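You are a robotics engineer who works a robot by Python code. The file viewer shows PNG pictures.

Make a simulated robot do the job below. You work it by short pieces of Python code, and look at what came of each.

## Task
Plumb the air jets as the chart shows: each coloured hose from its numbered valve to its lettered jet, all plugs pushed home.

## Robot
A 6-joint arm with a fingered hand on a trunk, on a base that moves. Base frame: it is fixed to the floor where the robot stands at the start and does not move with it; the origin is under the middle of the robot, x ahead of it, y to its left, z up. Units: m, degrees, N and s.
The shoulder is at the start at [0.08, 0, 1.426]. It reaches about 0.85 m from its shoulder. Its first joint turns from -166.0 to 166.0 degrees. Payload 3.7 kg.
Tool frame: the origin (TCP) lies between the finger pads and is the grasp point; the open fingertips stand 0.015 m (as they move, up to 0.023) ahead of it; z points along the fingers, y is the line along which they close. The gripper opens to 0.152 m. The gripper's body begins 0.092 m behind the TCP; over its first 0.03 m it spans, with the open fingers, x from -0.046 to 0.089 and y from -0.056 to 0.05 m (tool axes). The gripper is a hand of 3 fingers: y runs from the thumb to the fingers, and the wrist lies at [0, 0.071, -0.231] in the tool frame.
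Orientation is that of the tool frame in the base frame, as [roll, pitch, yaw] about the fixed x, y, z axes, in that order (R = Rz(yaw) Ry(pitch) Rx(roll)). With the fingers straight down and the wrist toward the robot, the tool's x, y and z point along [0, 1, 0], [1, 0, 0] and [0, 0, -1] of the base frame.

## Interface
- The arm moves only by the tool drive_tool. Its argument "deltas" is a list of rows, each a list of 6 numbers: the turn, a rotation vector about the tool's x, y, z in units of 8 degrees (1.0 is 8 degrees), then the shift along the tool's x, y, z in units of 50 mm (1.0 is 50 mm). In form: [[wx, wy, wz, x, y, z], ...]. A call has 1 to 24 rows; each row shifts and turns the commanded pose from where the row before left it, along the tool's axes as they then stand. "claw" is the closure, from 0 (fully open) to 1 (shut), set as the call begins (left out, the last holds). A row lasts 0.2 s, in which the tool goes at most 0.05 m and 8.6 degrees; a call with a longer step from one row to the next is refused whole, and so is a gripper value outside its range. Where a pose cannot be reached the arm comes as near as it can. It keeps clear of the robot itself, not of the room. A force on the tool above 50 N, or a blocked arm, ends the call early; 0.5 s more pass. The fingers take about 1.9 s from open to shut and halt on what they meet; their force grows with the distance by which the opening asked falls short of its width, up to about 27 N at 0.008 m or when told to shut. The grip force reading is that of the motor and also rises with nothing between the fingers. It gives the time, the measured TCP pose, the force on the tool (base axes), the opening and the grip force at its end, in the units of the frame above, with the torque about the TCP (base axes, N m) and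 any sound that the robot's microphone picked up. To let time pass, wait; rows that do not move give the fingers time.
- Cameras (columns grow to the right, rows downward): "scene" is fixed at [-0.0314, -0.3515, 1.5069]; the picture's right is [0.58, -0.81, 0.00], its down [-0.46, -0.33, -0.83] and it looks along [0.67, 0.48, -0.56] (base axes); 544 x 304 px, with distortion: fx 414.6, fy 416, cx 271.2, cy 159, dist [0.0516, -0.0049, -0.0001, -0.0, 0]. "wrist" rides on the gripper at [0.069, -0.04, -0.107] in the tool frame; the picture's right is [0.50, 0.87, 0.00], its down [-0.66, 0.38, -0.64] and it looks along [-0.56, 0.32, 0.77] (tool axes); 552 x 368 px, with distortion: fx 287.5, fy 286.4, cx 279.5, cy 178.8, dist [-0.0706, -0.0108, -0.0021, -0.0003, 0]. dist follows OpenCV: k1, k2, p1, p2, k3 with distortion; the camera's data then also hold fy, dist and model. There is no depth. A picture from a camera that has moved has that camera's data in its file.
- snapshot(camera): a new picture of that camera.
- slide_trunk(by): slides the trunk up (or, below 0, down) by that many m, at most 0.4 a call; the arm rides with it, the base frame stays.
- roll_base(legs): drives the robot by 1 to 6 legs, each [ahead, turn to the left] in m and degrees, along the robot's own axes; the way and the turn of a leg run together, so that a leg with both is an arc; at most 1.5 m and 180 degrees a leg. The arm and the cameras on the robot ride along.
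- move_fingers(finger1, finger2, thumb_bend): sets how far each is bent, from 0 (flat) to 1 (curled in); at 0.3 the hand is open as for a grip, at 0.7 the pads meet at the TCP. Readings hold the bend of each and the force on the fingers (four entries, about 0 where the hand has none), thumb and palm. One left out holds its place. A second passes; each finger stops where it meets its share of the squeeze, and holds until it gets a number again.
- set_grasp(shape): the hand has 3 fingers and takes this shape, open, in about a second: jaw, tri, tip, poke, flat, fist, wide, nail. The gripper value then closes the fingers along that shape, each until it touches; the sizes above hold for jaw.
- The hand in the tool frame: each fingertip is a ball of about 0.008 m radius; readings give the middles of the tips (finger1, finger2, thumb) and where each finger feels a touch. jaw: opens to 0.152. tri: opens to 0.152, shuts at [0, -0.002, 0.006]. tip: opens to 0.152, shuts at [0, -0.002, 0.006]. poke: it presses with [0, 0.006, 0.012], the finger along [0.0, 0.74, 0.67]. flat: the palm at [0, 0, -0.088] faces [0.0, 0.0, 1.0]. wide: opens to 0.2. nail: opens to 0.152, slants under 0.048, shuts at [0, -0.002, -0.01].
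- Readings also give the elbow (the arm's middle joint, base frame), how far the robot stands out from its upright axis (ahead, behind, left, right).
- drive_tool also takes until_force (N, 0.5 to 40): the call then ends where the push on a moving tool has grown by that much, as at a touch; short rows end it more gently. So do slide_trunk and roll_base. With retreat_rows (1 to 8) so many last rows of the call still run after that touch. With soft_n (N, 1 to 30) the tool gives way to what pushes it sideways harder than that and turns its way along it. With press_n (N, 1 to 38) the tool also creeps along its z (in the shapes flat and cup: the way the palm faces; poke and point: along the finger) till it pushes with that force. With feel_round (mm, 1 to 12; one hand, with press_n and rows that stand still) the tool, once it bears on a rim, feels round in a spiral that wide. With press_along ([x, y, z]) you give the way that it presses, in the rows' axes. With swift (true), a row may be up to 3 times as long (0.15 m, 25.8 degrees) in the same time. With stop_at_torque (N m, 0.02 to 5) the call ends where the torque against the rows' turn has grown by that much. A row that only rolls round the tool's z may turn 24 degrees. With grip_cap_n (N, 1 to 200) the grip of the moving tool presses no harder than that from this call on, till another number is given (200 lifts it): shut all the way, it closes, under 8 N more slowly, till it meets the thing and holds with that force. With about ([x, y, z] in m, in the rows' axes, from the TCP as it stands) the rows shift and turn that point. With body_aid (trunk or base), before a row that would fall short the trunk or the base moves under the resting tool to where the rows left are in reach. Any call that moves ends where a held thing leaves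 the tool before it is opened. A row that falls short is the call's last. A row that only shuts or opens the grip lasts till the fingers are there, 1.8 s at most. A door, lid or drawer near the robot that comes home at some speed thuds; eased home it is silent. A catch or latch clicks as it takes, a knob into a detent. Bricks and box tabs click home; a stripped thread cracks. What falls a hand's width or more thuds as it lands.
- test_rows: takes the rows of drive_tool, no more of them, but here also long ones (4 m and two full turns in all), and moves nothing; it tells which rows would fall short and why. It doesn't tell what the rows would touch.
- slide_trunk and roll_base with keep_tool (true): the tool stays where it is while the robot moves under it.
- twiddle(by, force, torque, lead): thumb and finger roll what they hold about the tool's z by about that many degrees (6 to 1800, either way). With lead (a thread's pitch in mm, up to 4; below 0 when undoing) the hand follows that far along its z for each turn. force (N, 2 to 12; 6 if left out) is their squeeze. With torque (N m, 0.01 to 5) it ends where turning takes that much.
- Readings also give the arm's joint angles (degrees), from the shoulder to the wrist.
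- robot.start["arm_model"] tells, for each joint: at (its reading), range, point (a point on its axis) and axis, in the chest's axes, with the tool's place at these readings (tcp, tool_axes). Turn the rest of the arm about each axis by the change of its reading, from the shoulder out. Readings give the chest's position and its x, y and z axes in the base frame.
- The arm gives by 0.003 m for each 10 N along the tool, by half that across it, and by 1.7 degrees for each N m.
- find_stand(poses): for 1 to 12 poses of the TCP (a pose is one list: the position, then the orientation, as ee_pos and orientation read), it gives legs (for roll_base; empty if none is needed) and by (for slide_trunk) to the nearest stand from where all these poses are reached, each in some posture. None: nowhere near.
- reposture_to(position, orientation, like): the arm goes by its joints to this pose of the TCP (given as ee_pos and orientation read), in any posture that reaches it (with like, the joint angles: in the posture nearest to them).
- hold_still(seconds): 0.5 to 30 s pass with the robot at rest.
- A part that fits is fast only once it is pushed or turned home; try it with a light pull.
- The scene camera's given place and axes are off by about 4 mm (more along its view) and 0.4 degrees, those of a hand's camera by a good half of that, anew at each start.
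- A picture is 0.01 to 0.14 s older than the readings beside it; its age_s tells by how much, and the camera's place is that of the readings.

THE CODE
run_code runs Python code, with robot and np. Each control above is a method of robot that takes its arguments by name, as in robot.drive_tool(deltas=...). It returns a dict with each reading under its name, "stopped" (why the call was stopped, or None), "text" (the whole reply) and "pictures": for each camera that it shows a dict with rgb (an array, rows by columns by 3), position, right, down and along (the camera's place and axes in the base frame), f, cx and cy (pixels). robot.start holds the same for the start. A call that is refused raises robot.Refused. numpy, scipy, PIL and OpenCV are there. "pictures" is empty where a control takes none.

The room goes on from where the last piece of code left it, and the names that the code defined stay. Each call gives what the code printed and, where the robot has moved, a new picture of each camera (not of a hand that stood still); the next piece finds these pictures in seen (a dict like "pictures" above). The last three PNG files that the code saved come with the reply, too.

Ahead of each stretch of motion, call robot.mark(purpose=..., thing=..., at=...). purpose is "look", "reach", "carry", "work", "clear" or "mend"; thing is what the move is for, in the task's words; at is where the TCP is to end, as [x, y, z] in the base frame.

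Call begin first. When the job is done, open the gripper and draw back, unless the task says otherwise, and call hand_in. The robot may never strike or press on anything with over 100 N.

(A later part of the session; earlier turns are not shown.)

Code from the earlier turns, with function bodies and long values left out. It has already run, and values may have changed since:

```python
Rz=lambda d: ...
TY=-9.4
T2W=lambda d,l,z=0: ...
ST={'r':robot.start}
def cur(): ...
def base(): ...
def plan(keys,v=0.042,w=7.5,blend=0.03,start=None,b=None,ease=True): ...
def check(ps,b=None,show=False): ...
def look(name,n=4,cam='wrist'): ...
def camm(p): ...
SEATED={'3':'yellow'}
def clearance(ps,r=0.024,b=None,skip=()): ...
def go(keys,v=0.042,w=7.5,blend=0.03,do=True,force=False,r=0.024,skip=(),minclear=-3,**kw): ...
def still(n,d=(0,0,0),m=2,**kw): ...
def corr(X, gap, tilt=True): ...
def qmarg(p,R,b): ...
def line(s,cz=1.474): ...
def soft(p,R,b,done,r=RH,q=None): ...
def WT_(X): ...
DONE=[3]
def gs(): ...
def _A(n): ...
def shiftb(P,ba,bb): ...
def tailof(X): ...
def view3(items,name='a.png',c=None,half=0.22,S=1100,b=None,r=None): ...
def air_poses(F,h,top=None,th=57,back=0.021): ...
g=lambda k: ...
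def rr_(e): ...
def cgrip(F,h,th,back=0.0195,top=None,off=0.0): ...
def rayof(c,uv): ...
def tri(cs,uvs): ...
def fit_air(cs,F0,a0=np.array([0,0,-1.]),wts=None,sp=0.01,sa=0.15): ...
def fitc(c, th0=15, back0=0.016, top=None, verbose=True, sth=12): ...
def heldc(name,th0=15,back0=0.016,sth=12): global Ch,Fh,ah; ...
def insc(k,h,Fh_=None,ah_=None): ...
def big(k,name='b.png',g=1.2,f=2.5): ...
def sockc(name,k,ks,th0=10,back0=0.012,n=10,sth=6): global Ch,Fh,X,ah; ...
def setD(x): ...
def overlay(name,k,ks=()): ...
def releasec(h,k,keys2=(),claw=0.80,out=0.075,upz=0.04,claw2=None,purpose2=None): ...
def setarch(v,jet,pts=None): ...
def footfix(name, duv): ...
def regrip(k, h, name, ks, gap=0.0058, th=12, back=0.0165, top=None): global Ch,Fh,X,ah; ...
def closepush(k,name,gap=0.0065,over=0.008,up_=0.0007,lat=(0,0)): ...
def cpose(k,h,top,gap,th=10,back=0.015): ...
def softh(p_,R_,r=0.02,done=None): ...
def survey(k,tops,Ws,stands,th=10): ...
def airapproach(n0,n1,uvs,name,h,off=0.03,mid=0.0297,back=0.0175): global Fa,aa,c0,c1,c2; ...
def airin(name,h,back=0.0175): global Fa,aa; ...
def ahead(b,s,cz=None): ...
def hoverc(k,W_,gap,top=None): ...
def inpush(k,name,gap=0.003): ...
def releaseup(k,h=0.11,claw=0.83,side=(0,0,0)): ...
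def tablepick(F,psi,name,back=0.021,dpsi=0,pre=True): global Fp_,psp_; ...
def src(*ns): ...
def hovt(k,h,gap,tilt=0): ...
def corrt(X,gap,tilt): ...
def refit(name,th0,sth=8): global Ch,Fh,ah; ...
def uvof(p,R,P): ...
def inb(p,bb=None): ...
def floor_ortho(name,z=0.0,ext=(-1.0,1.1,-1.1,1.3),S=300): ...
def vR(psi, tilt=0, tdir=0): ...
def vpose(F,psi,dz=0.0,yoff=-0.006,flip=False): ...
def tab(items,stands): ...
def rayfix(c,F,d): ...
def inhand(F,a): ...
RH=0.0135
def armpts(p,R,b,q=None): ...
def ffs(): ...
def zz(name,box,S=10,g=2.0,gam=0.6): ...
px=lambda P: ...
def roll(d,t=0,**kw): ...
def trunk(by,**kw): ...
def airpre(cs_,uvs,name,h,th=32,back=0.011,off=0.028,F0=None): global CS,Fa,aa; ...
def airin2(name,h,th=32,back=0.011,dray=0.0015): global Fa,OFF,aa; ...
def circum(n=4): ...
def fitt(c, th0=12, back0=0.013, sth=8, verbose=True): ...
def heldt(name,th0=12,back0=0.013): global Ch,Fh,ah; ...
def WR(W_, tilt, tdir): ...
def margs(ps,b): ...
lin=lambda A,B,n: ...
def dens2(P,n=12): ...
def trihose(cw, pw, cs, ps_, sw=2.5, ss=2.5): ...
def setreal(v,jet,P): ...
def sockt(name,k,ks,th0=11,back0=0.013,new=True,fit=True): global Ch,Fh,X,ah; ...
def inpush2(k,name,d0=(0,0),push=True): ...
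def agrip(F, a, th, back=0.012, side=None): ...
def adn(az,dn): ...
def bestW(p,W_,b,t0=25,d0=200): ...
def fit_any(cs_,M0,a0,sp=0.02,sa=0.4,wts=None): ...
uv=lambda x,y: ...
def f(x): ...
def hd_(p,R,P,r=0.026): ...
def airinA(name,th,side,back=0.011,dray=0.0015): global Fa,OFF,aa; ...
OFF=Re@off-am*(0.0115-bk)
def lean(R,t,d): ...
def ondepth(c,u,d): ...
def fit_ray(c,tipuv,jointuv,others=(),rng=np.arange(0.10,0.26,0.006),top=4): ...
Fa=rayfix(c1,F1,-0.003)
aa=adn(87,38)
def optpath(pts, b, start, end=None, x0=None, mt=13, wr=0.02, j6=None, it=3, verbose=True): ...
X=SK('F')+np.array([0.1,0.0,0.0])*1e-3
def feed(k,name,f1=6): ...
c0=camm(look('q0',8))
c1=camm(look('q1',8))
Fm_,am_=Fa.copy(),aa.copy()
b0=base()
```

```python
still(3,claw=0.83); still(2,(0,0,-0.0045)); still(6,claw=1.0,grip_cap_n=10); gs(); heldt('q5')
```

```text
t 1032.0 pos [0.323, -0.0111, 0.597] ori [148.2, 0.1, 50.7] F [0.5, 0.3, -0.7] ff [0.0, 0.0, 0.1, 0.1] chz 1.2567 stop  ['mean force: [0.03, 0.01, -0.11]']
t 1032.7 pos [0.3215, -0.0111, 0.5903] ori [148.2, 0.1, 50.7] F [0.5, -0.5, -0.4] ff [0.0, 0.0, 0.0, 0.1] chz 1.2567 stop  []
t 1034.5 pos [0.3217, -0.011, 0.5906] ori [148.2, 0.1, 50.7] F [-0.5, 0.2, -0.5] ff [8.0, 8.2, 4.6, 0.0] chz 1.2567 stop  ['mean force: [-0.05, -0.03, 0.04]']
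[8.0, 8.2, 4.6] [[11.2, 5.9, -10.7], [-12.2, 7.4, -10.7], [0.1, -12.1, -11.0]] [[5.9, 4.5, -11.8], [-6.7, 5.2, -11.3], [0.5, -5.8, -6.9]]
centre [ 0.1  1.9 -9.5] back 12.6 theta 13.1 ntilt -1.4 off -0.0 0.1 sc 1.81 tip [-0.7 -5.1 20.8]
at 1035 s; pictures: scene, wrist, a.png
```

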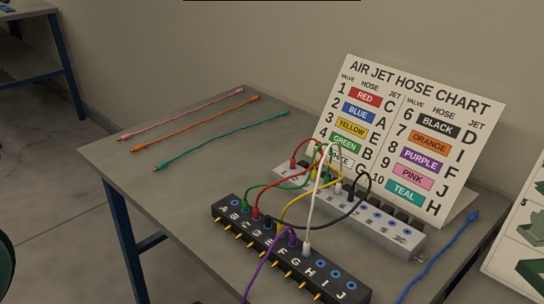

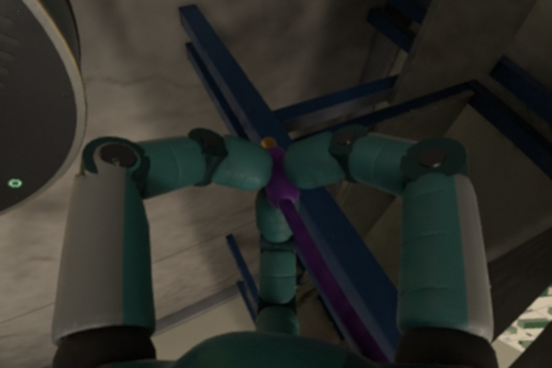

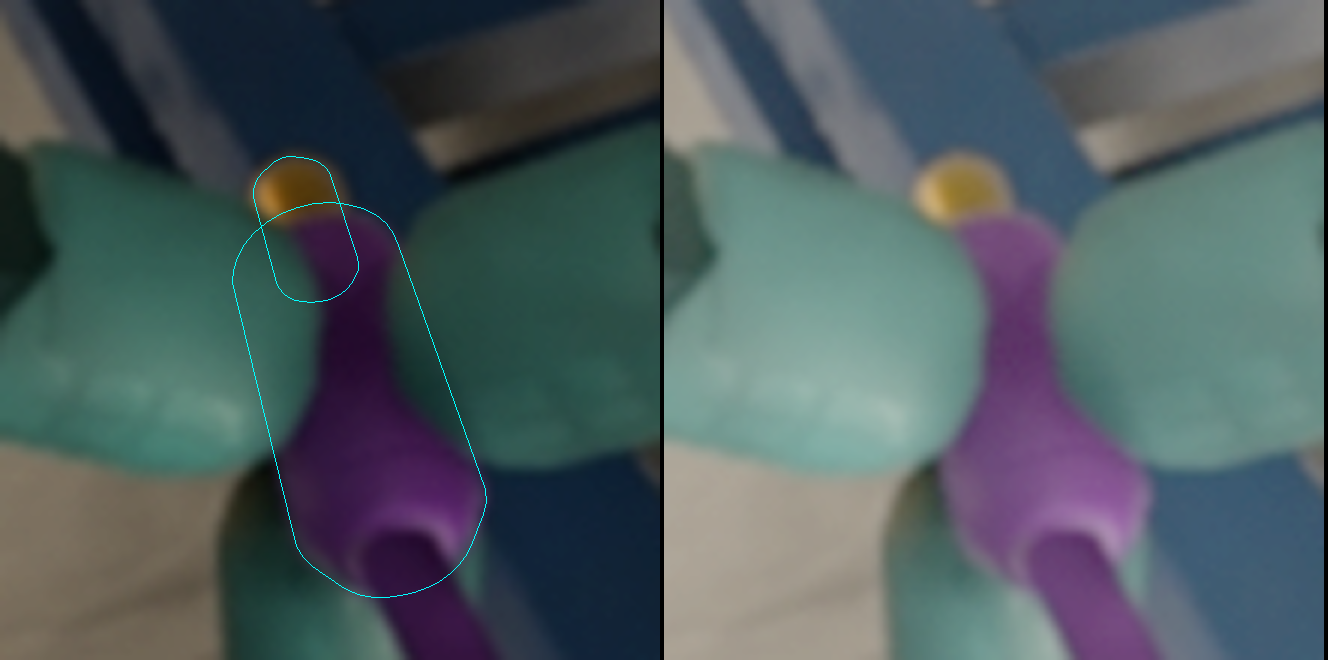

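```python
def arc(b,d,t,cz=None):
    h=np.radians(b[2]); tr=np.radians(t); ch=d if abs(t)<1e-6 else 2*d/tr*np.sin(tr/2)
    return (b[0]+ch*np.cos(h+tr/2),b[1]+ch*np.sin(h+tr/2),b[2]+t,cz or b[3])
def sv(k,W_,b):
    o=[]
    for g in (-0.013,0.05,0.15):
        P=hoverc(k,W_,g); m,q=qmarg(*P,b); o.append(int(m))
    P=hoverc(k,W_,-0.013); m,q=qmarg(*P,b)
    if q is None: return o
    e=np.round(WT_(armpts(*P,b,q)[1]),2).tolist(); s=soft(*P,b,DONE,RH); return o,int(q[5]),e,(round(s[0]*1e3),s[1],s[2])
b0=base()
for nm_,b in (('line.33 1.40',ahead(b0,0.33,1.40)),('line.33 1.34',ahead(b0,0.33,1.34)),('line.40 1.40',ahead(b0,0.40,1.40)),('arc .28 -30',arc(b0,0.28,-30,1.474)),('arc .30 -30',arc(b0,0.30,-30,1.474)),('arc .28 -30 1.43',arc(b0,0.28,-30,1.43)),('arc .27 -45 1.43',arc(b0,0.27,-45,1.43))):
    print(nm_,np.round(WT_(np.array([b[0],b[1],0])),3)[:2],round(b[2]-TY))
    for k,W_ in (('8',105),('10',105),('7',120),('9',120)): print('   ',k,sv(k,W_,b))
```

```text
line.33 1.40 [0.17  0.174] 45
    8 ([26, 32, 15], -125, [0.47, 0.11, 1.19], (-11, 'f1', 6))
    10 [-99, 18, 26]
    7 ([32, 27, 15], -139, [0.45, 0.14, 1.16], (5, 'palm', 6))
    9 ([10, 23, 18], -142, [0.48, 0.08, 1.22], (-49, 'f1', 6))
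line.33 1.34 [0.17  0.174] 45
    8 ([32, 21, 7], -131, [0.46, 0.12, 1.12], (-5, 'fore', 5))
    10 ([16, 33, 18], -133, [0.48, 0.07, 1.18], (-52, 'fore', 5))
    7 ([28, 21, 7], -143, [0.45, 0.14, 1.1], (5, 'palm', 6))
    9 ([23, 20, 15], -148, [0.47, 0.09, 1.14], (-18, 'fore', 5))
line.40 1.40 [0.219 0.224] 45
    8 ([36, 31, 14], -135, [0.48, 0.14, 1.16], (-11, 'f1', 6))
    10 [-99, 27, 23]
    7 ([22, 19, 13], -149, [0.47, 0.17, 1.14], (5, 'palm', 6))
    9 ([18, 14, 11], -153, [0.49, 0.12, 1.19], (-38, 'fore', 5))
arc .28 -30 [0.177 0.079] 15
    8 ([39, 29, 11], -112, [0.45, 0.06, 1.2], (-11, 'f1', 6))
    10 ([27, 36, 17], -117, [0.47, 0.01, 1.22], (-69, 'f1', 6))
    7 ([44, 32, 13], -123, [0.44, 0.07, 1.19], (5, 'palm', 6))
    9 ([37, 35, 18], -131, [0.45, 0.04, 1.2], (-49, 'f1', 6))
arc .30 -30 [0.194 0.089] 15
    8 ([41, 28, 10], -115, [0.45, 0.06, 1.18], (-11, 'f1', 6))
    10 ([34, 35, 16], -121, [0.47, 0.02, 1.21], (-69, 'f1', 6))
    7 ([43, 30, 12], -125, [0.44, 0.08, 1.18], (5, 'palm', 6))
    9 ([37, 32, 17], -134, [0.45, 0.05, 1.19], (-49, 'f1', 6))
arc .28 -30 1.43 [0.177 0.079] 15
    8 ([33, 21, 4], -117, [0.44, 0.06, 1.15], (-11, 'f1', 6))
    10 ([40, 27, 10], -123, [0.46, 0.02, 1.16], (-56, 'fore', 5))
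    7 ([36, 23, 6], -127, [0.43, 0.07, 1.14], (5, 'palm', 6))
    9 ([36, 28, 11], -135, [0.44, 0.04, 1.15], (-38, 'fore', 5))
arc .27 -45 1.43 [0.18  0.041] 0
    8 ([28, 16, 0], -111, [0.44, 0.02, 1.14], (-11, 'f1', 6))
    10 ([33, 21, 4], -119, [0.44, -0.01, 1.14], (-60, 'fore', 5))
    7 ([31, 19, 2], -121, [0.43, 0.04, 1.13], (5, 'palm', 6))
    9 ([36, 24, 6], -129, [0.43, 0.01, 1.14], (-42, 'fore', 5))
at 1035 s; pictures: none, as the robot has not moved
```

```python
def moveb(P,ba,bb):
    Q=Rz(bb[2]-ba[2]); return (Q@(P[0]-[ba[0],ba[1],ba[3]])+[bb[0],bb[1],bb[3]],Q@P[1])
bH=ahead(b0,0,1.474); bV=arc(bH,0.30,-30)
k1=[(T2W(0.28,0.04,0.65),WR(-20,36,175))]
ps=go(k1,r=RH,do=False); print([int(qmarg(p,R,b0)[0]) for p,R in ps]); print(clearance([(k1[0][0]+[0,0,z],k1[0][1]) for z in (0.05,0.1,0.15,0.2,0.22)],RH))
st=shiftb(k1[-1],b0,bH)
k2=optpath([(0.305,-0.015,0.975),(0.35,-0.075,1.07)],bH,st,None,[(45,-31,-5),(100,-28,-2)])
ps=plan(k2,start=st,b=bH,blend=0.08,w=8); print(check(ps,bH)); print([int(qmarg(p,R,bH)[0]) for p,R in ps],clearance(ps,RH,bH))
for u in (0.25,0.5,0.75,1):
    b_=arc(bH,0.30*u,-30*u); P=moveb(k2[-1],bH,b_); print(np.round(WT_(P[0]),3),soft(*P,b_,DONE,RH),np.round(WT_(armpts(*P,b_)[1]),2))
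```

```text
rows 4 margin 26 maxstep 9 minJ6 83 end [ 36. -15. 104.  10. -89.  26.] | every row is in reach | {'table': (40, 'wrist')}
[18, 15, 9, 5, 4]
{}
[[44.0, -39.0, -31.0], [76.0, -36.0, -21.0]]
rows 14 margin 13 maxstep 12 minJ6 89 end [  66.   -2.  132.   -9. -102.  -90.]
[4, 3, 4, 4, 6, 7, 9, 10, 12, 13, 14, 13, 12, 12, 13] {}
[ 0.401 -0.079  1.07 ] (-0.1, None, None) [0.08 0.03 1.13]
[ 0.45 -0.09  1.07] (-0.1, None, None) [0.14 0.06 1.13]
[ 0.498 -0.107  1.07 ] (-0.1, None, None) [0.21 0.08 1.13]
[ 0.544 -0.13   1.07 ] (-0.1, None, None) [0.29 0.09 1.13]
at 1038 s; pictures: scene, wrist
```

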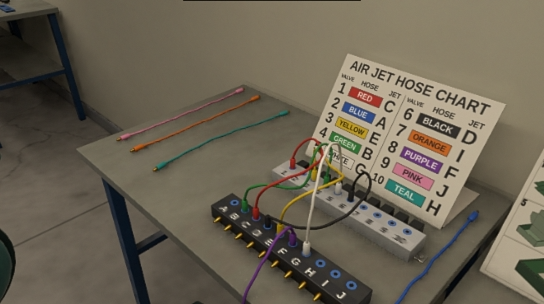

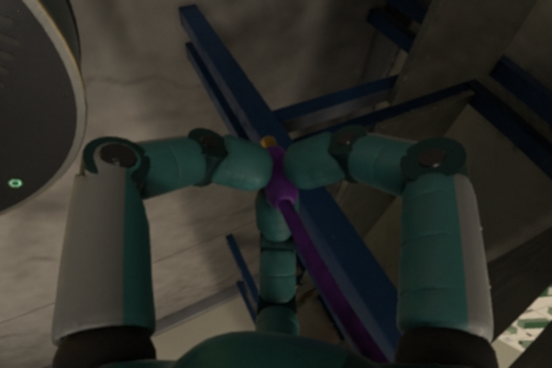

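```python
k2=[(T2W(0.305,-0.02,0.965),WR(45,36,205)),(T2W(0.35,-0.08,1.05),WR(105,26,197))]
ps=plan(k2,start=st,b=bH,blend=0.08,w=8); print([int(qmarg(p,R,bH)[0]) for p,R in ps],clearance(ps,RH,bH))
robot.mark(purpose='carry',thing='purple plug to valve 8',at=[float(x) for x in hoverc('8',110,0.0)[0]])
go(k1,r=RH,claw=1.0,grip_cap_n=18); trunk(1.474-base()[3]); gs()
go(k2,r=RH,blend=0.08,w=8); gs()
cw=camm(look('w1',6)); cs=camm(look('s1',6,cam='scene')); big('w1','a.png'); big('s1','b.png',g=1.1)
```

```text
[4, 3, 3, 4, 4, 5, 7, 8, 10, 11, 11, 12, 12, 13, 14, 14, 15, 15] {}
rows 4 margin 26 maxstep 9 minJ6 83 end [ 36. -15. 104.  10. -89.  26.] | every row is in reach | {'table': (40, 'wrist')}
t 1039.4 pos [0.2823, -0.006, 0.6487] ori [144.9, -9.0, 63.5] F [-0.1, 0.5, 0.0] ff [14.1, 14.4, 11.6, 0.1] chz 1.2567 stop  []
t 1042.6 pos [0.2838, -0.005, 0.8648] ori [145.1, -9.0, 63.3] F [-0.2, 0.5, -0.9] ff [14.6, 14.2, 11.6, 0.0] chz 1.4696 stop  []
[14.6, 14.2, 11.6] [[10.6, 5.7, -11.2], [-11.4, 7.2, -10.7], [0.1, -12.1, -11.0]] [[5.2, 4.2, -9.9], [-7.0, 3.0, -10.4], [-0.4, -5.0, -7.5]]
rows 17 margin 10 maxstep 10 minJ6 89 end [  54.   -3.  131.  -26.  -89. -113.] | every row is in reach | {}
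t 1046.5 pos [0.3327, -0.1368, 1.0517] ori [179.3, 26.1, -174.7] F [0.0, 0.2, 0.5] ff [14.1, 14.0, 11.6, 0.1] chz 1.4697 stop  []
[14.1, 14.0, 11.6] [[10.6, 5.7, -11.2], [-11.4, 7.2, -10.7], [0.1, -11.9, -11.8]] [[6.2, 3.8, -9.9], [-6.8, 3.0, -9.7], [0.2, -5.7, -7.8]]
at 1047 s; pictures: scene, wrist, a.png, b.png
```

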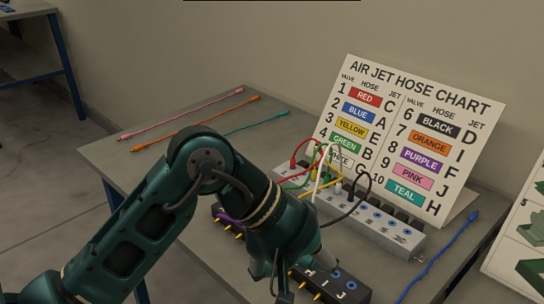

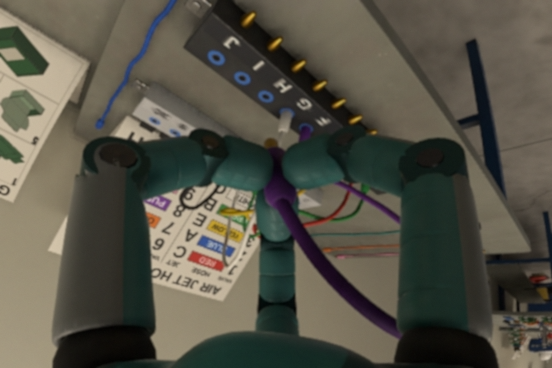

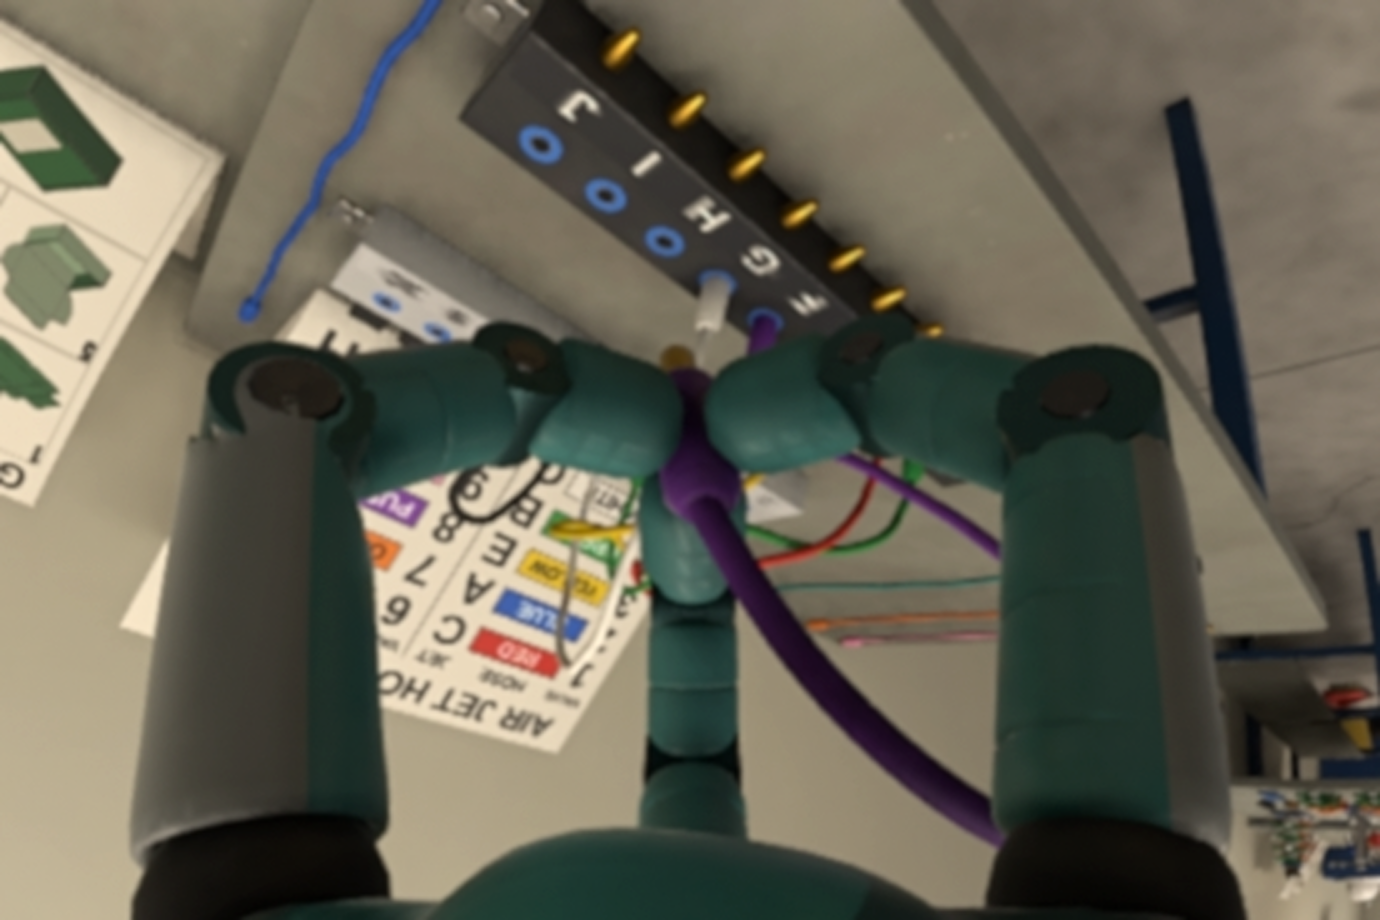

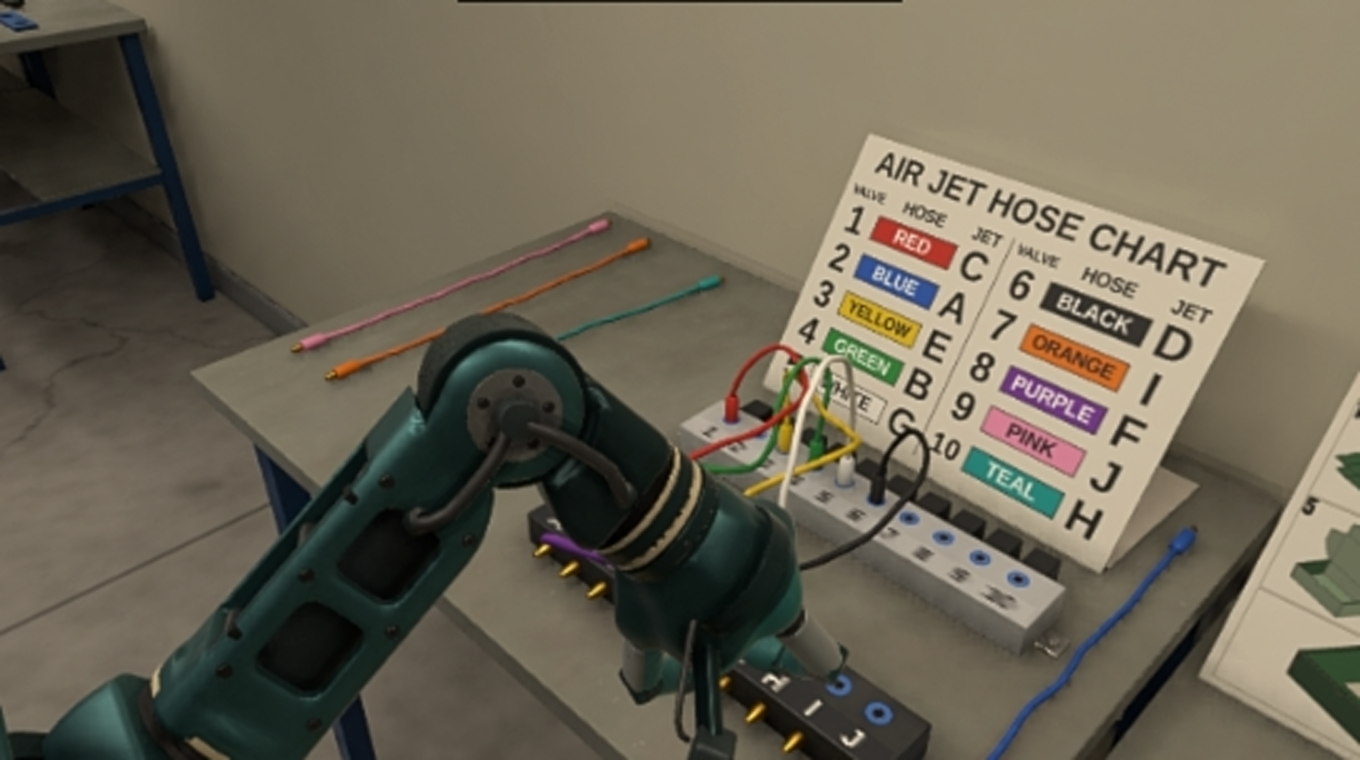

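```python
roll(0.30,-30); gs(); print(base(),np.round(WT_(cur()[0]),3),np.round(WT_(np.array([base()[0],base()[1],0])),3))
cw2=camm(look('w2',6)); cs2=camm(look('s2',6,cam='scene')); big('w2','a.png'); big('s2','b.png',g=1.1)
```

```text
t 1049.0 pos [0.508, -0.2249, 1.0522] ori [179.4, 25.8, 155.1] F [0.2, 0.0, -0.2] ff [16.2, 15.2, 12.1, 0.1] chz 1.4692 stop  []
[16.2, 15.2, 12.1] [[10.5, 5.2, -9.6], [-11.4, 7.2, -10.7], [0.4, -12.1, -10.8]] [[5.6, 3.4, -9.1], [-6.9, 2.2, -9.2], [-0.1, -5.7, -7.8]]
(0.2039, 0.0542, np.float64(5.370799670638372), 1.4692) [ 0.538 -0.139  1.052] [0.192 0.087 0.   ]
at 1049 s; pictures: scene, wrist, a.png, b.png
```

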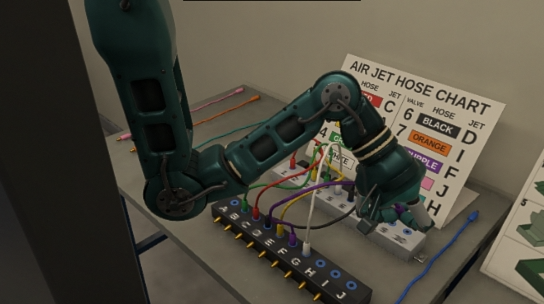

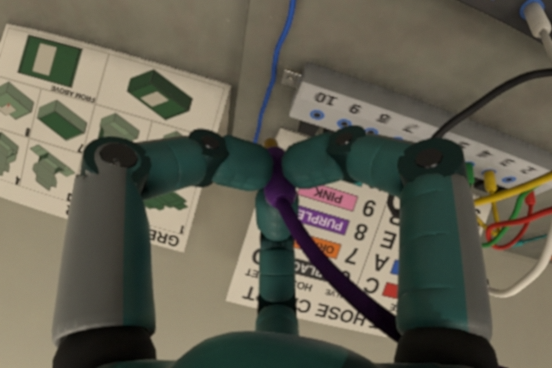

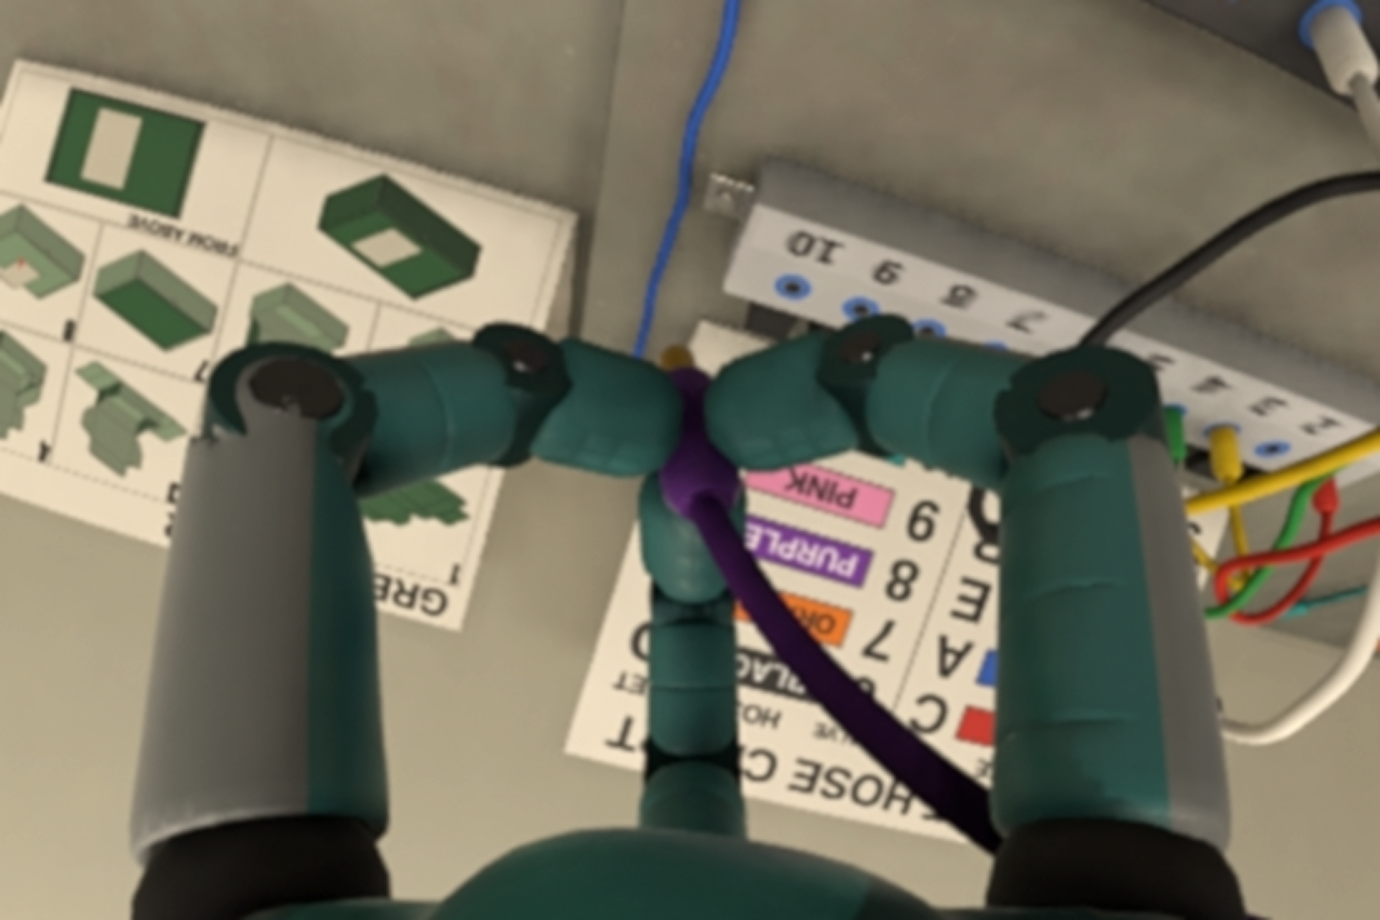

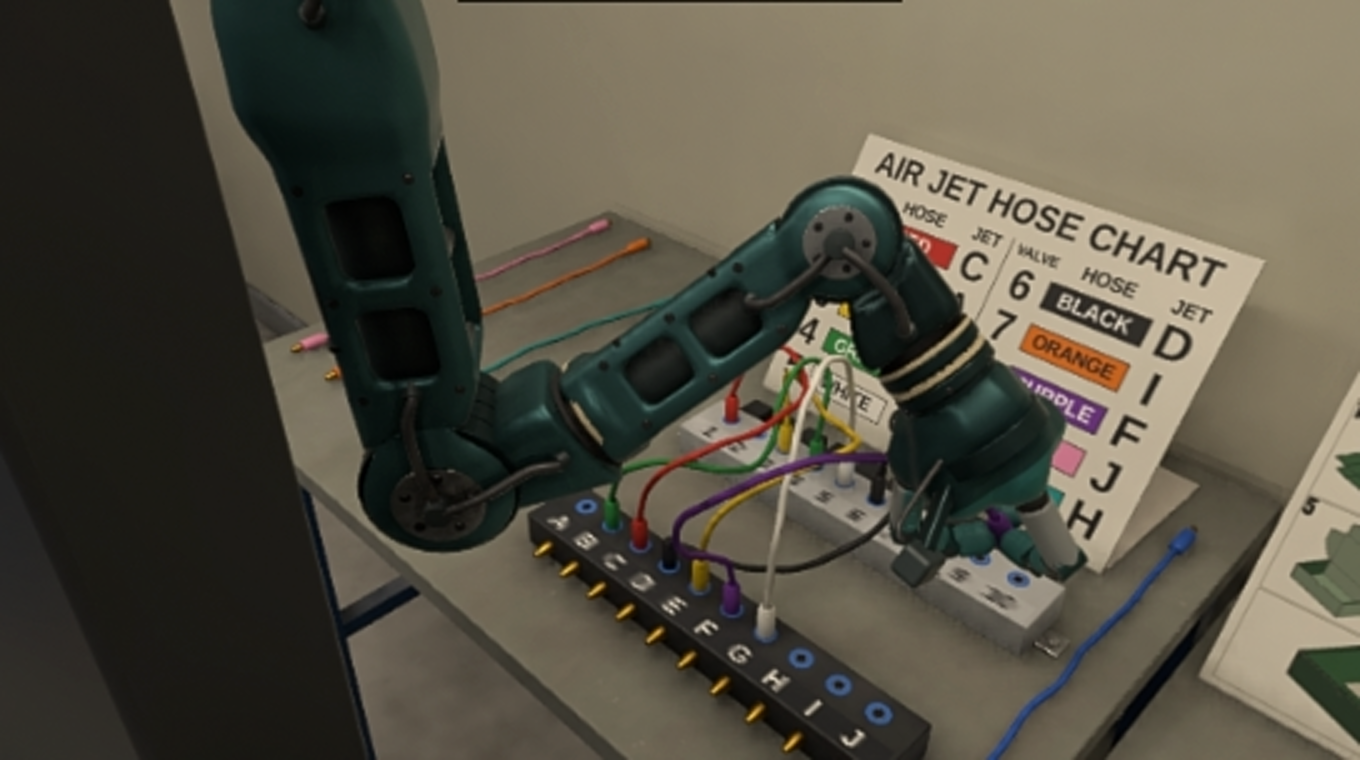

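```python
hp=hoverc('8',130,0.02); print(qmarg(*hp,base()),qmarg(*hoverc('8',130,-0.013),base()))
k=[(T2W(0.62,-0.115,1.01),WR(102,14,215)),(T2W(0.69,-0.065,0.95),hp[1]),hp]
ps=go(k,r=RH,do=False,blend=0.04,v=0.025); print([int(qmarg(p,R,base())[0]) for p,R in ps]); print([softh(p,R,RH) for p,R in ps])
go(k,r=RH,blend=0.04,v=0.025); still(2); gs()
sockt('v8','8',['7','8','9'],th0=10,back0=0.013); big('v8','b.png')
```

```text
(np.float64(28.89341730862563), array([  29.3287,   24.0674,   70.4294,  -16.9227,  -73.4459, -143.1066])) (np.float64(31.36497095340593), array([  29.3287,   24.9163,   61.801 ,  -17.7808,  -66.0192, -140.635 ]))
rows 13 margin 18 maxstep 8 minJ6 73 end [  29.   24.   70.  -17.  -73. -143.] | every row is in reach | {'valves': (39, 'th')}
[15, 17, 19, 21, 24, 26, 29, 30, 27, 24, 21, 24, 27, 28]
['', '', '', '', '', '', '', '', '', '', '', '', '', '']
rows 13 margin 18 maxstep 8 minJ6 73 end [  29.   24.   70.  -17.  -73. -143.] | every row is in reach | {'valves': (39, 'th')}
t 1052.1 pos [0.682, -0.1297, 0.9169] ori [166.9, -1.5, -149.7] F [0.5, -0.2, 0.3] ff [15.9, 15.2, 12.7, 0.0] chz 1.4706 stop  []
t 1052.6 pos [0.6822, -0.1298, 0.9168] ori [167.0, -1.3, -149.7] F [-0.1, -0.6, -1.2] ff [15.8, 15.2, 12.5, 0.0] chz 1.4706 stop  ['mean force: [0.25, -0.19, -0.65]']
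[15.8, 15.2, 12.5] [[9.9, 6.7, -10.2], [-11.4, 7.2, -10.7], [0.4, -12.1, -10.8]] [[5.3, 3.8, -9.7], [-6.5, 3.7, -8.3], [0.2, -6.4, -7.9]]
centre [-0.5  0.8 -8.8] back 13.1 theta 6.9 ntilt -2.5 off -0.1 0.2 sc 1.59 tip [-2.  -2.7 21.9]
row [ 0.   3.5 -0.1] 1.12
tip rel [-2.4  1.5 19.5] tilt 6.2
at 1053 s; pictures: scene, wrist, a.png, b.png
```

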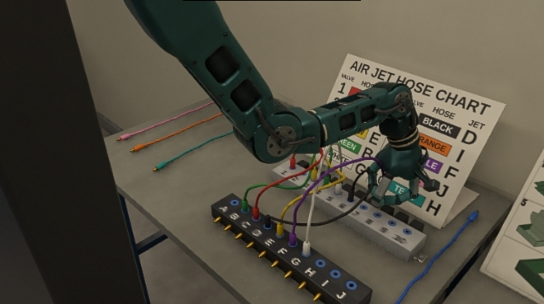

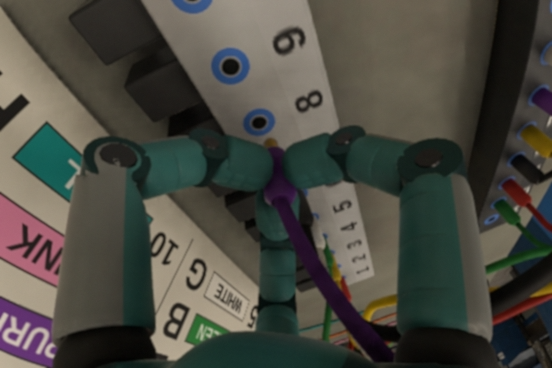

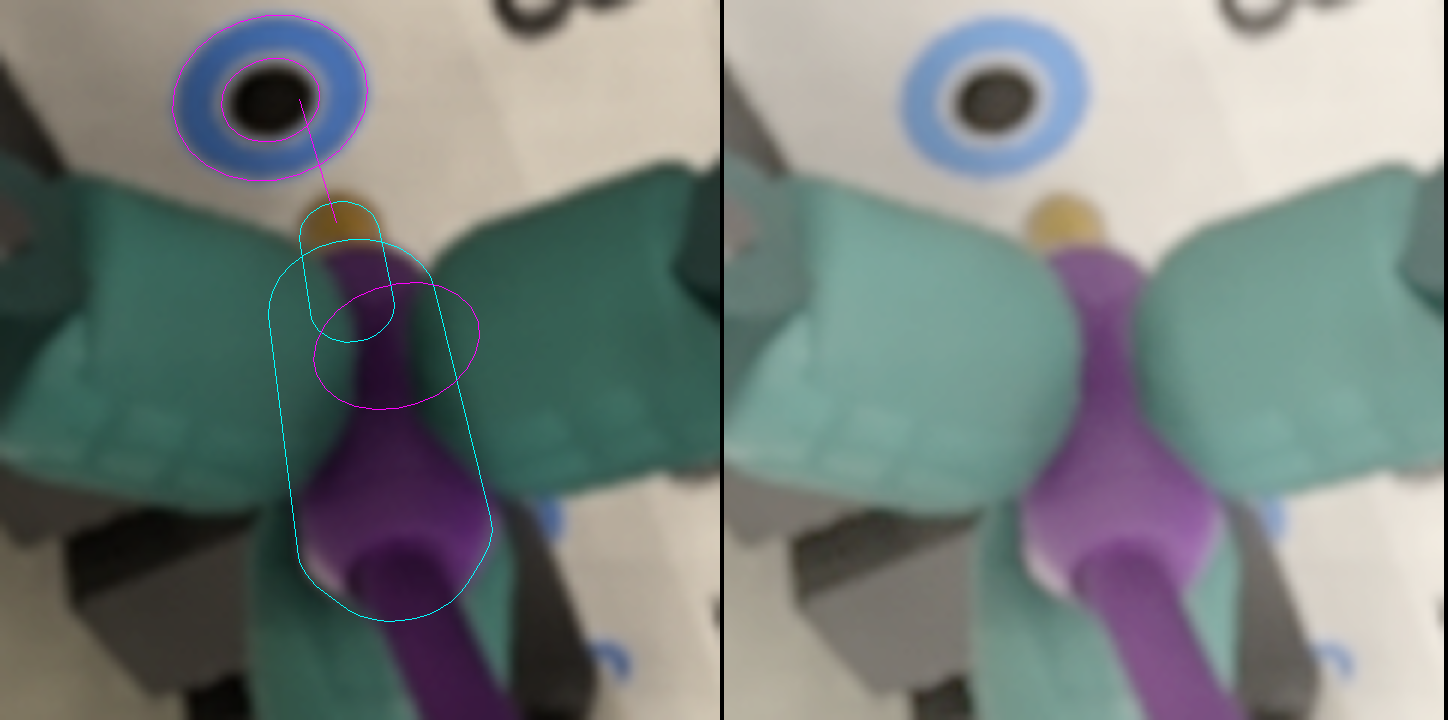

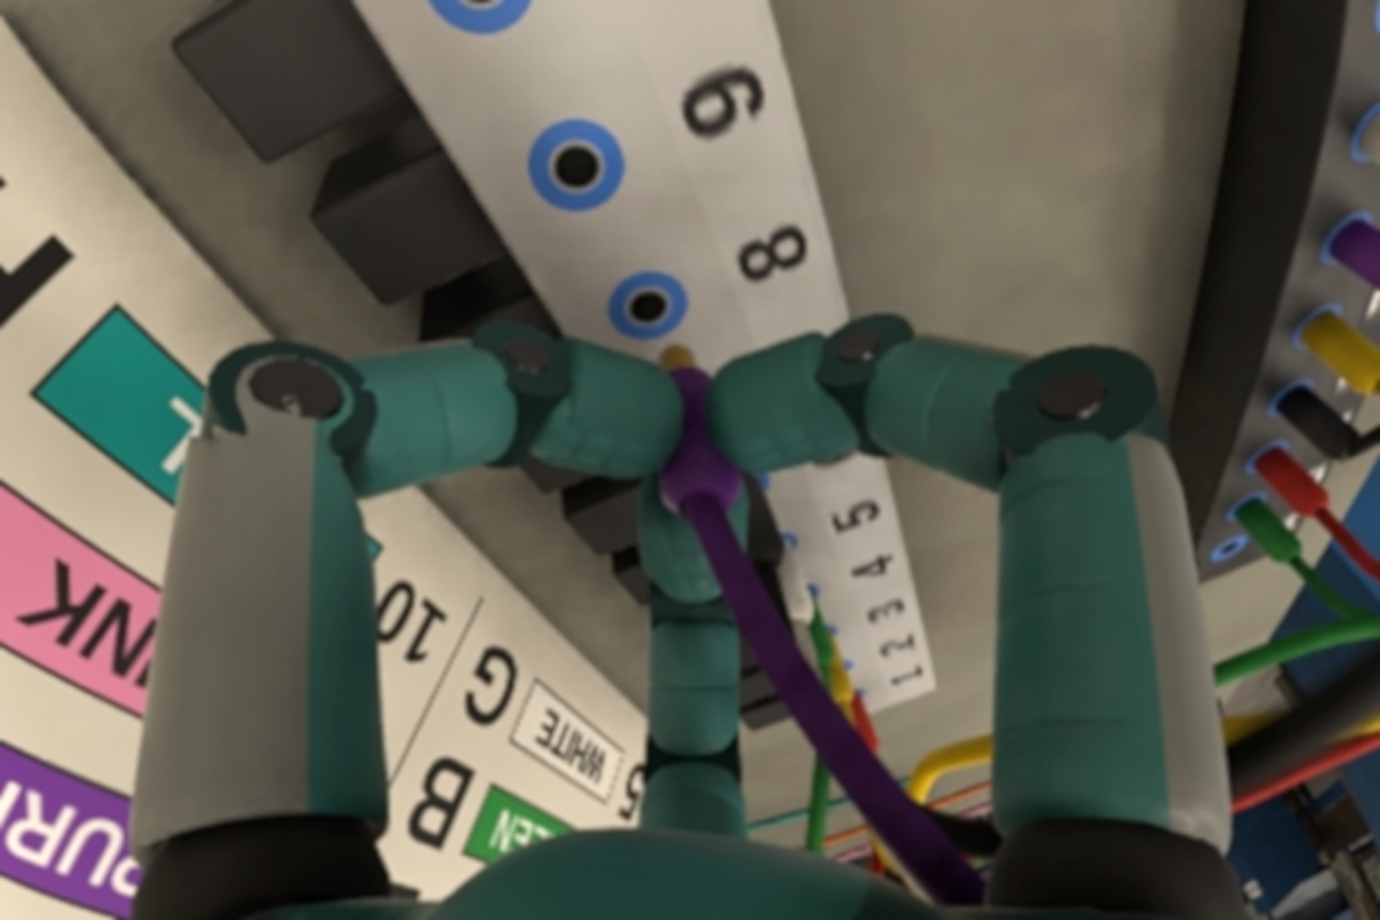

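```python
robot.mark(purpose='work',thing='purple plug into valve 8',at=[float(x) for x in corr(X,-0.013)[0]])
go([corr(X,0.003)],v=0.008,w=4,r=RH); still(2); gs()
sockt('v8b','8',['8','9','10'],th0=7,back0=0.013)
```

```text
rows 4 margin 30 maxstep 2 minJ6 68 end [  26.   21.   70.  -23.  -68. -138.] | every row is in reach | {'valves': (25, 'th'), 'plugs': (30, 'f2')}
t 1053.9 pos [0.6855, -0.1292, 0.9007] ori [173.1, -2.5, -149.5] F [-0.3, 0.8, -0.1] ff [15.8, 15.2, 12.6, 0.0] chz 1.4706 stop  []
t 1054.4 pos [0.6853, -0.1292, 0.9009] ori [173.1, -2.5, -149.5] F [0.2, 0.1, 0.1] ff [15.8, 15.2, 12.8, 0.0] chz 1.4706 stop  ['mean force: [0.18, -0.6, -0.29]']
[15.8, 15.2, 12.8] [[9.9, 6.7, -10.2], [-11.4, 7.2, -10.7], [0.4, -12.1, -10.8]] [[5.7, 3.9, -9.0], [-7.2, 2.6, -9.5], [0.1, -6.1, -7.6]]
centre [-0.7  0.7 -8.6] back 13.1 theta 5.6 ntilt -3.1 off 0.1 0.4 sc 1.54 tip [-2.3 -1.9 21.8]
row [ 0.8  2.9 -0.1] 1.11
tip rel [0.6 1.2 3.6] tilt 1.4
at 1054 s; pictures: scene, wrist, a.png
```

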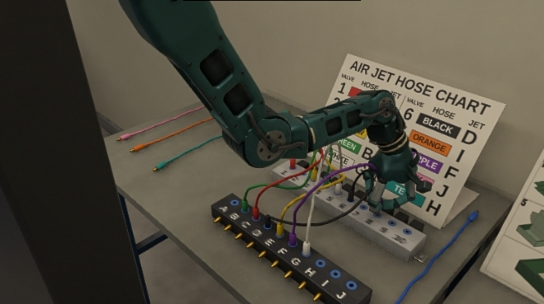

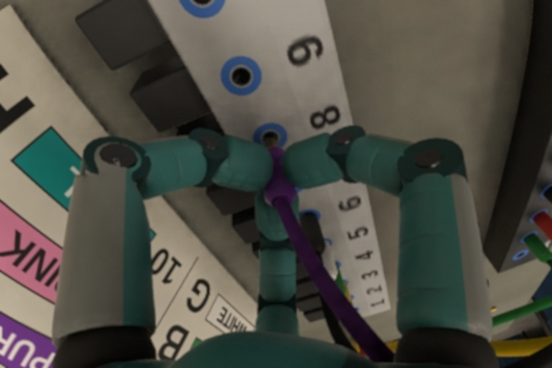

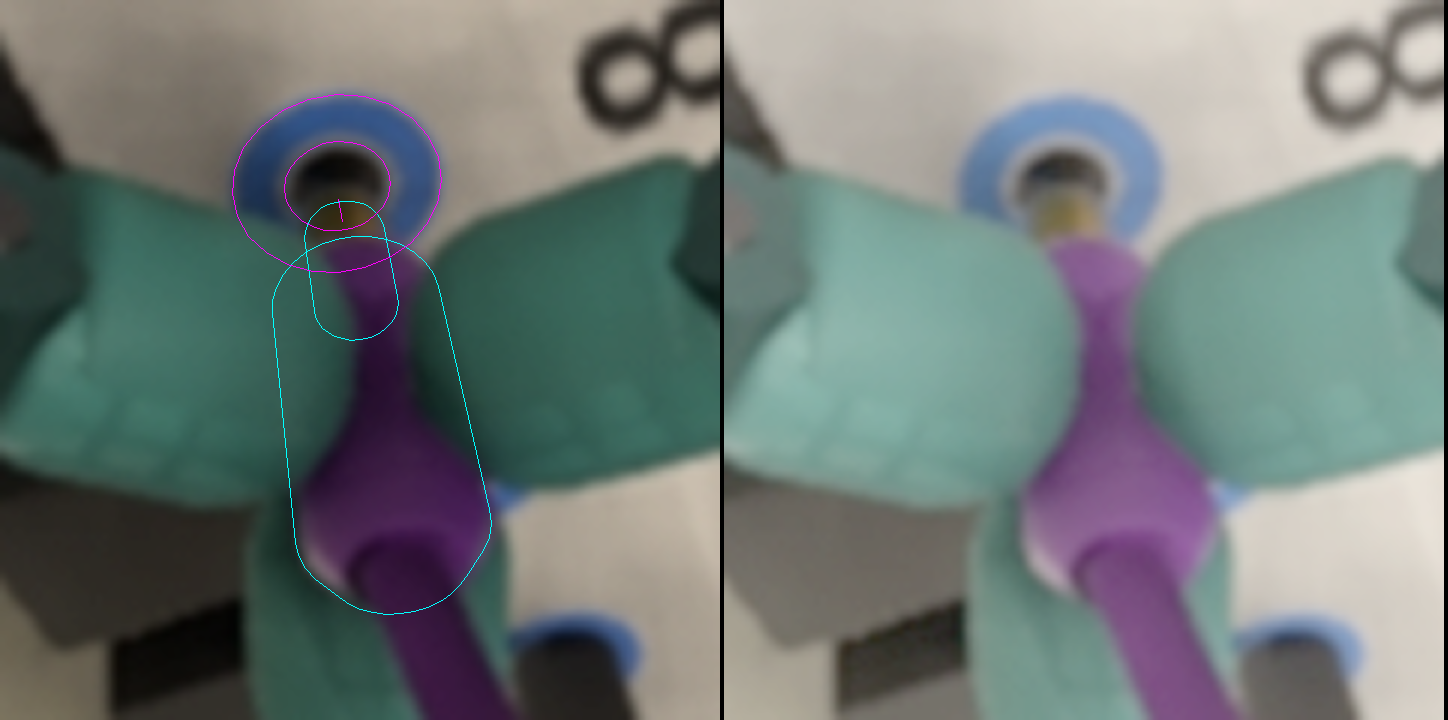

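```python
sn=inpush2('8','v8c',(-0.0005,-0.0008))
```

```text
t 1056.4 pos [0.6849, -0.1319, 0.8921] ori [172.8, -2.5, -149.4] F [-1.2, 1.5, 0.2] ff [15.6, 16.5, 11.8, 0.0] chz 1.4702 stop stopped in row 7: the force on the tool changed by as much a []
tip depth -5.2
t 1058.5 pos [0.6853, -0.1313, 0.8823] ori [173.4, -2.1, -149.5] F [-0.9, 2.1, 16.6] ff [25.6, 27.1, 25.3, 0.0] chz 1.4711 stop  ['heard: snap']
[25.6, 27.1, 25.3] [[10.4, 6.3, -11.0], [-11.9, 6.5, -10.9], [0.5, -11.1, -11.0]] [[4.9, 3.8, -7.1], [-6.6, 3.4, -5.9], [-1.9, -6.7, -7.2]]
True
tip rel [  0.8  -0.9 -15. ] tilt 1.4
at 1059 s; pictures: scene, wrist, a.png
```

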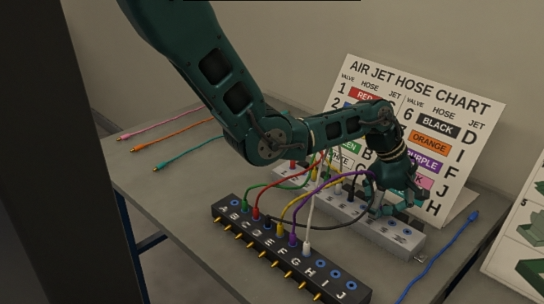

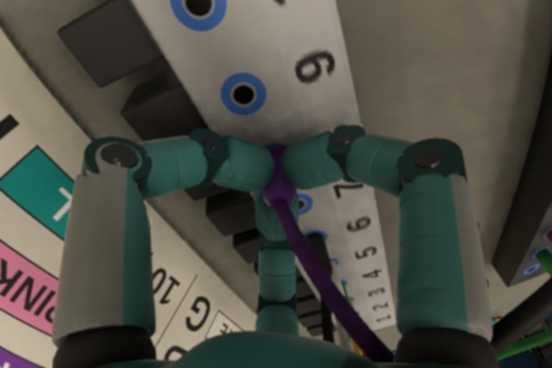

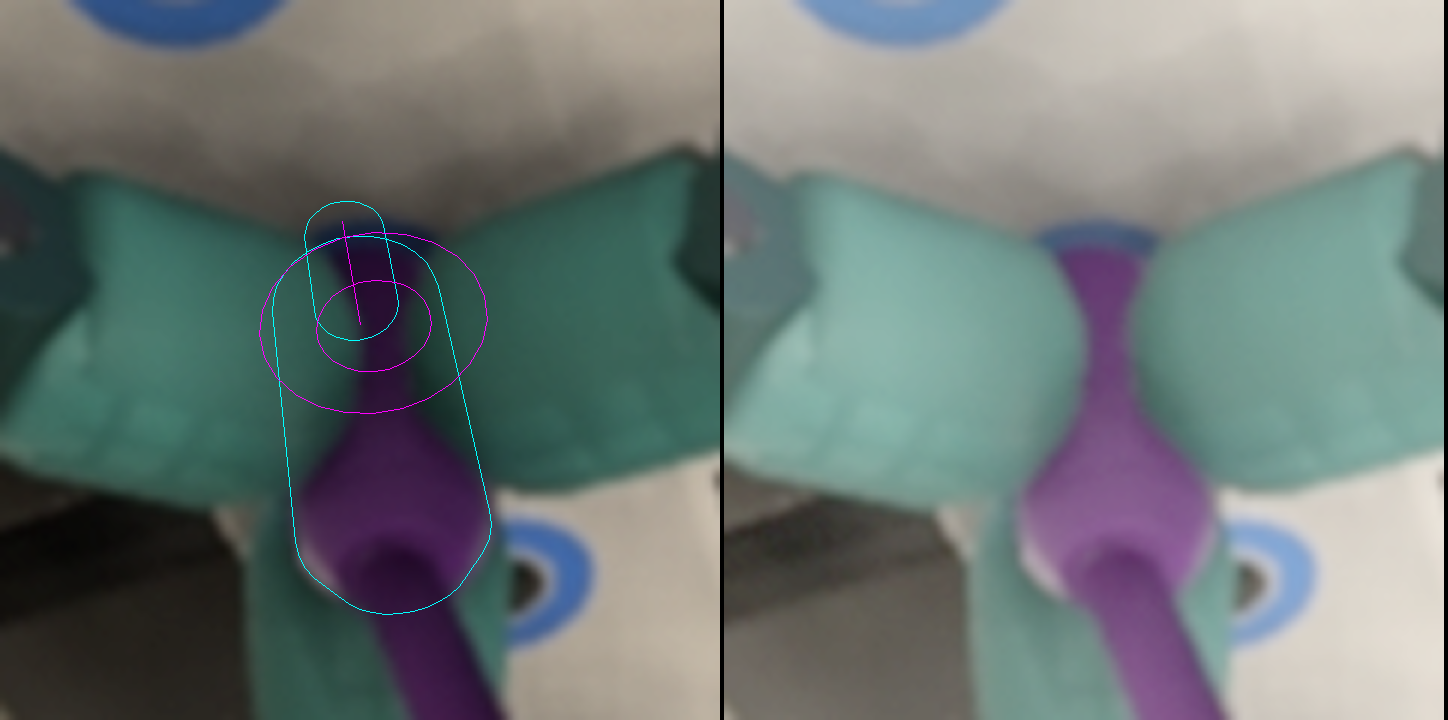

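```python
SEATED['8']='purple'
robot.mark(purpose='clear',thing='purple plug in valve 8',at=[float(x) for x in T2W(0.735,-0.08,0.99)])
still(2,(0,0,0.005)); still(4,(0,0,0.010),m=4,claw=0.79)
p,R=ST['cmd']; go([(p+[0,0,0.012],R),(T2W(0.733,-0.075,0.95),lean(R,4,190))],r=0.024,v=0.01,blend=0.01,until_force=4); gs()
cw=camm(look('w2',6)); cs=camm(look('s2',6,cam='scene')); big('w2','a.png'); big('s2','b.png')
```

```text
t 1059.2 pos [0.6852, -0.1312, 0.8826] ori [173.2, -2.2, -149.4] F [0.9, -0.2, 3.5] ff [23.6, 25.2, 22.9, 0.1] chz 1.4698 stop  []
t 1060.5 pos [0.6837, -0.1309, 0.8908] ori [173.0, -2.5, -149.4] F [-0.9, -0.4, 0.5] ff [0.0, 0.0, 0.0, 0.0] chz 1.4706 stop  []
rows 11 margin 26 maxstep 2 minJ6 65 end [  34.   28.   70.  -18.  -68. -146.] | every row is in reach | {'valves': (18, 'th'), 'plugs': (8, 'f1')}
t 1064.6 pos [0.7092, -0.1938, 0.95] ori [175.1, 0.9, -149.5] F [0.9, 0.1, 0.5] ff [0.0, 0.1, 0.1, 0.0] chz 1.4706 stop  []
[0.0, 0.1, 0.1] [[20.8, 11.7, -10.1], [-21.0, 11.7, -10.2], [-0.5, -23.2, -9.8]] []
at 1065 s; pictures: scene, wrist, a.png, b.png
```

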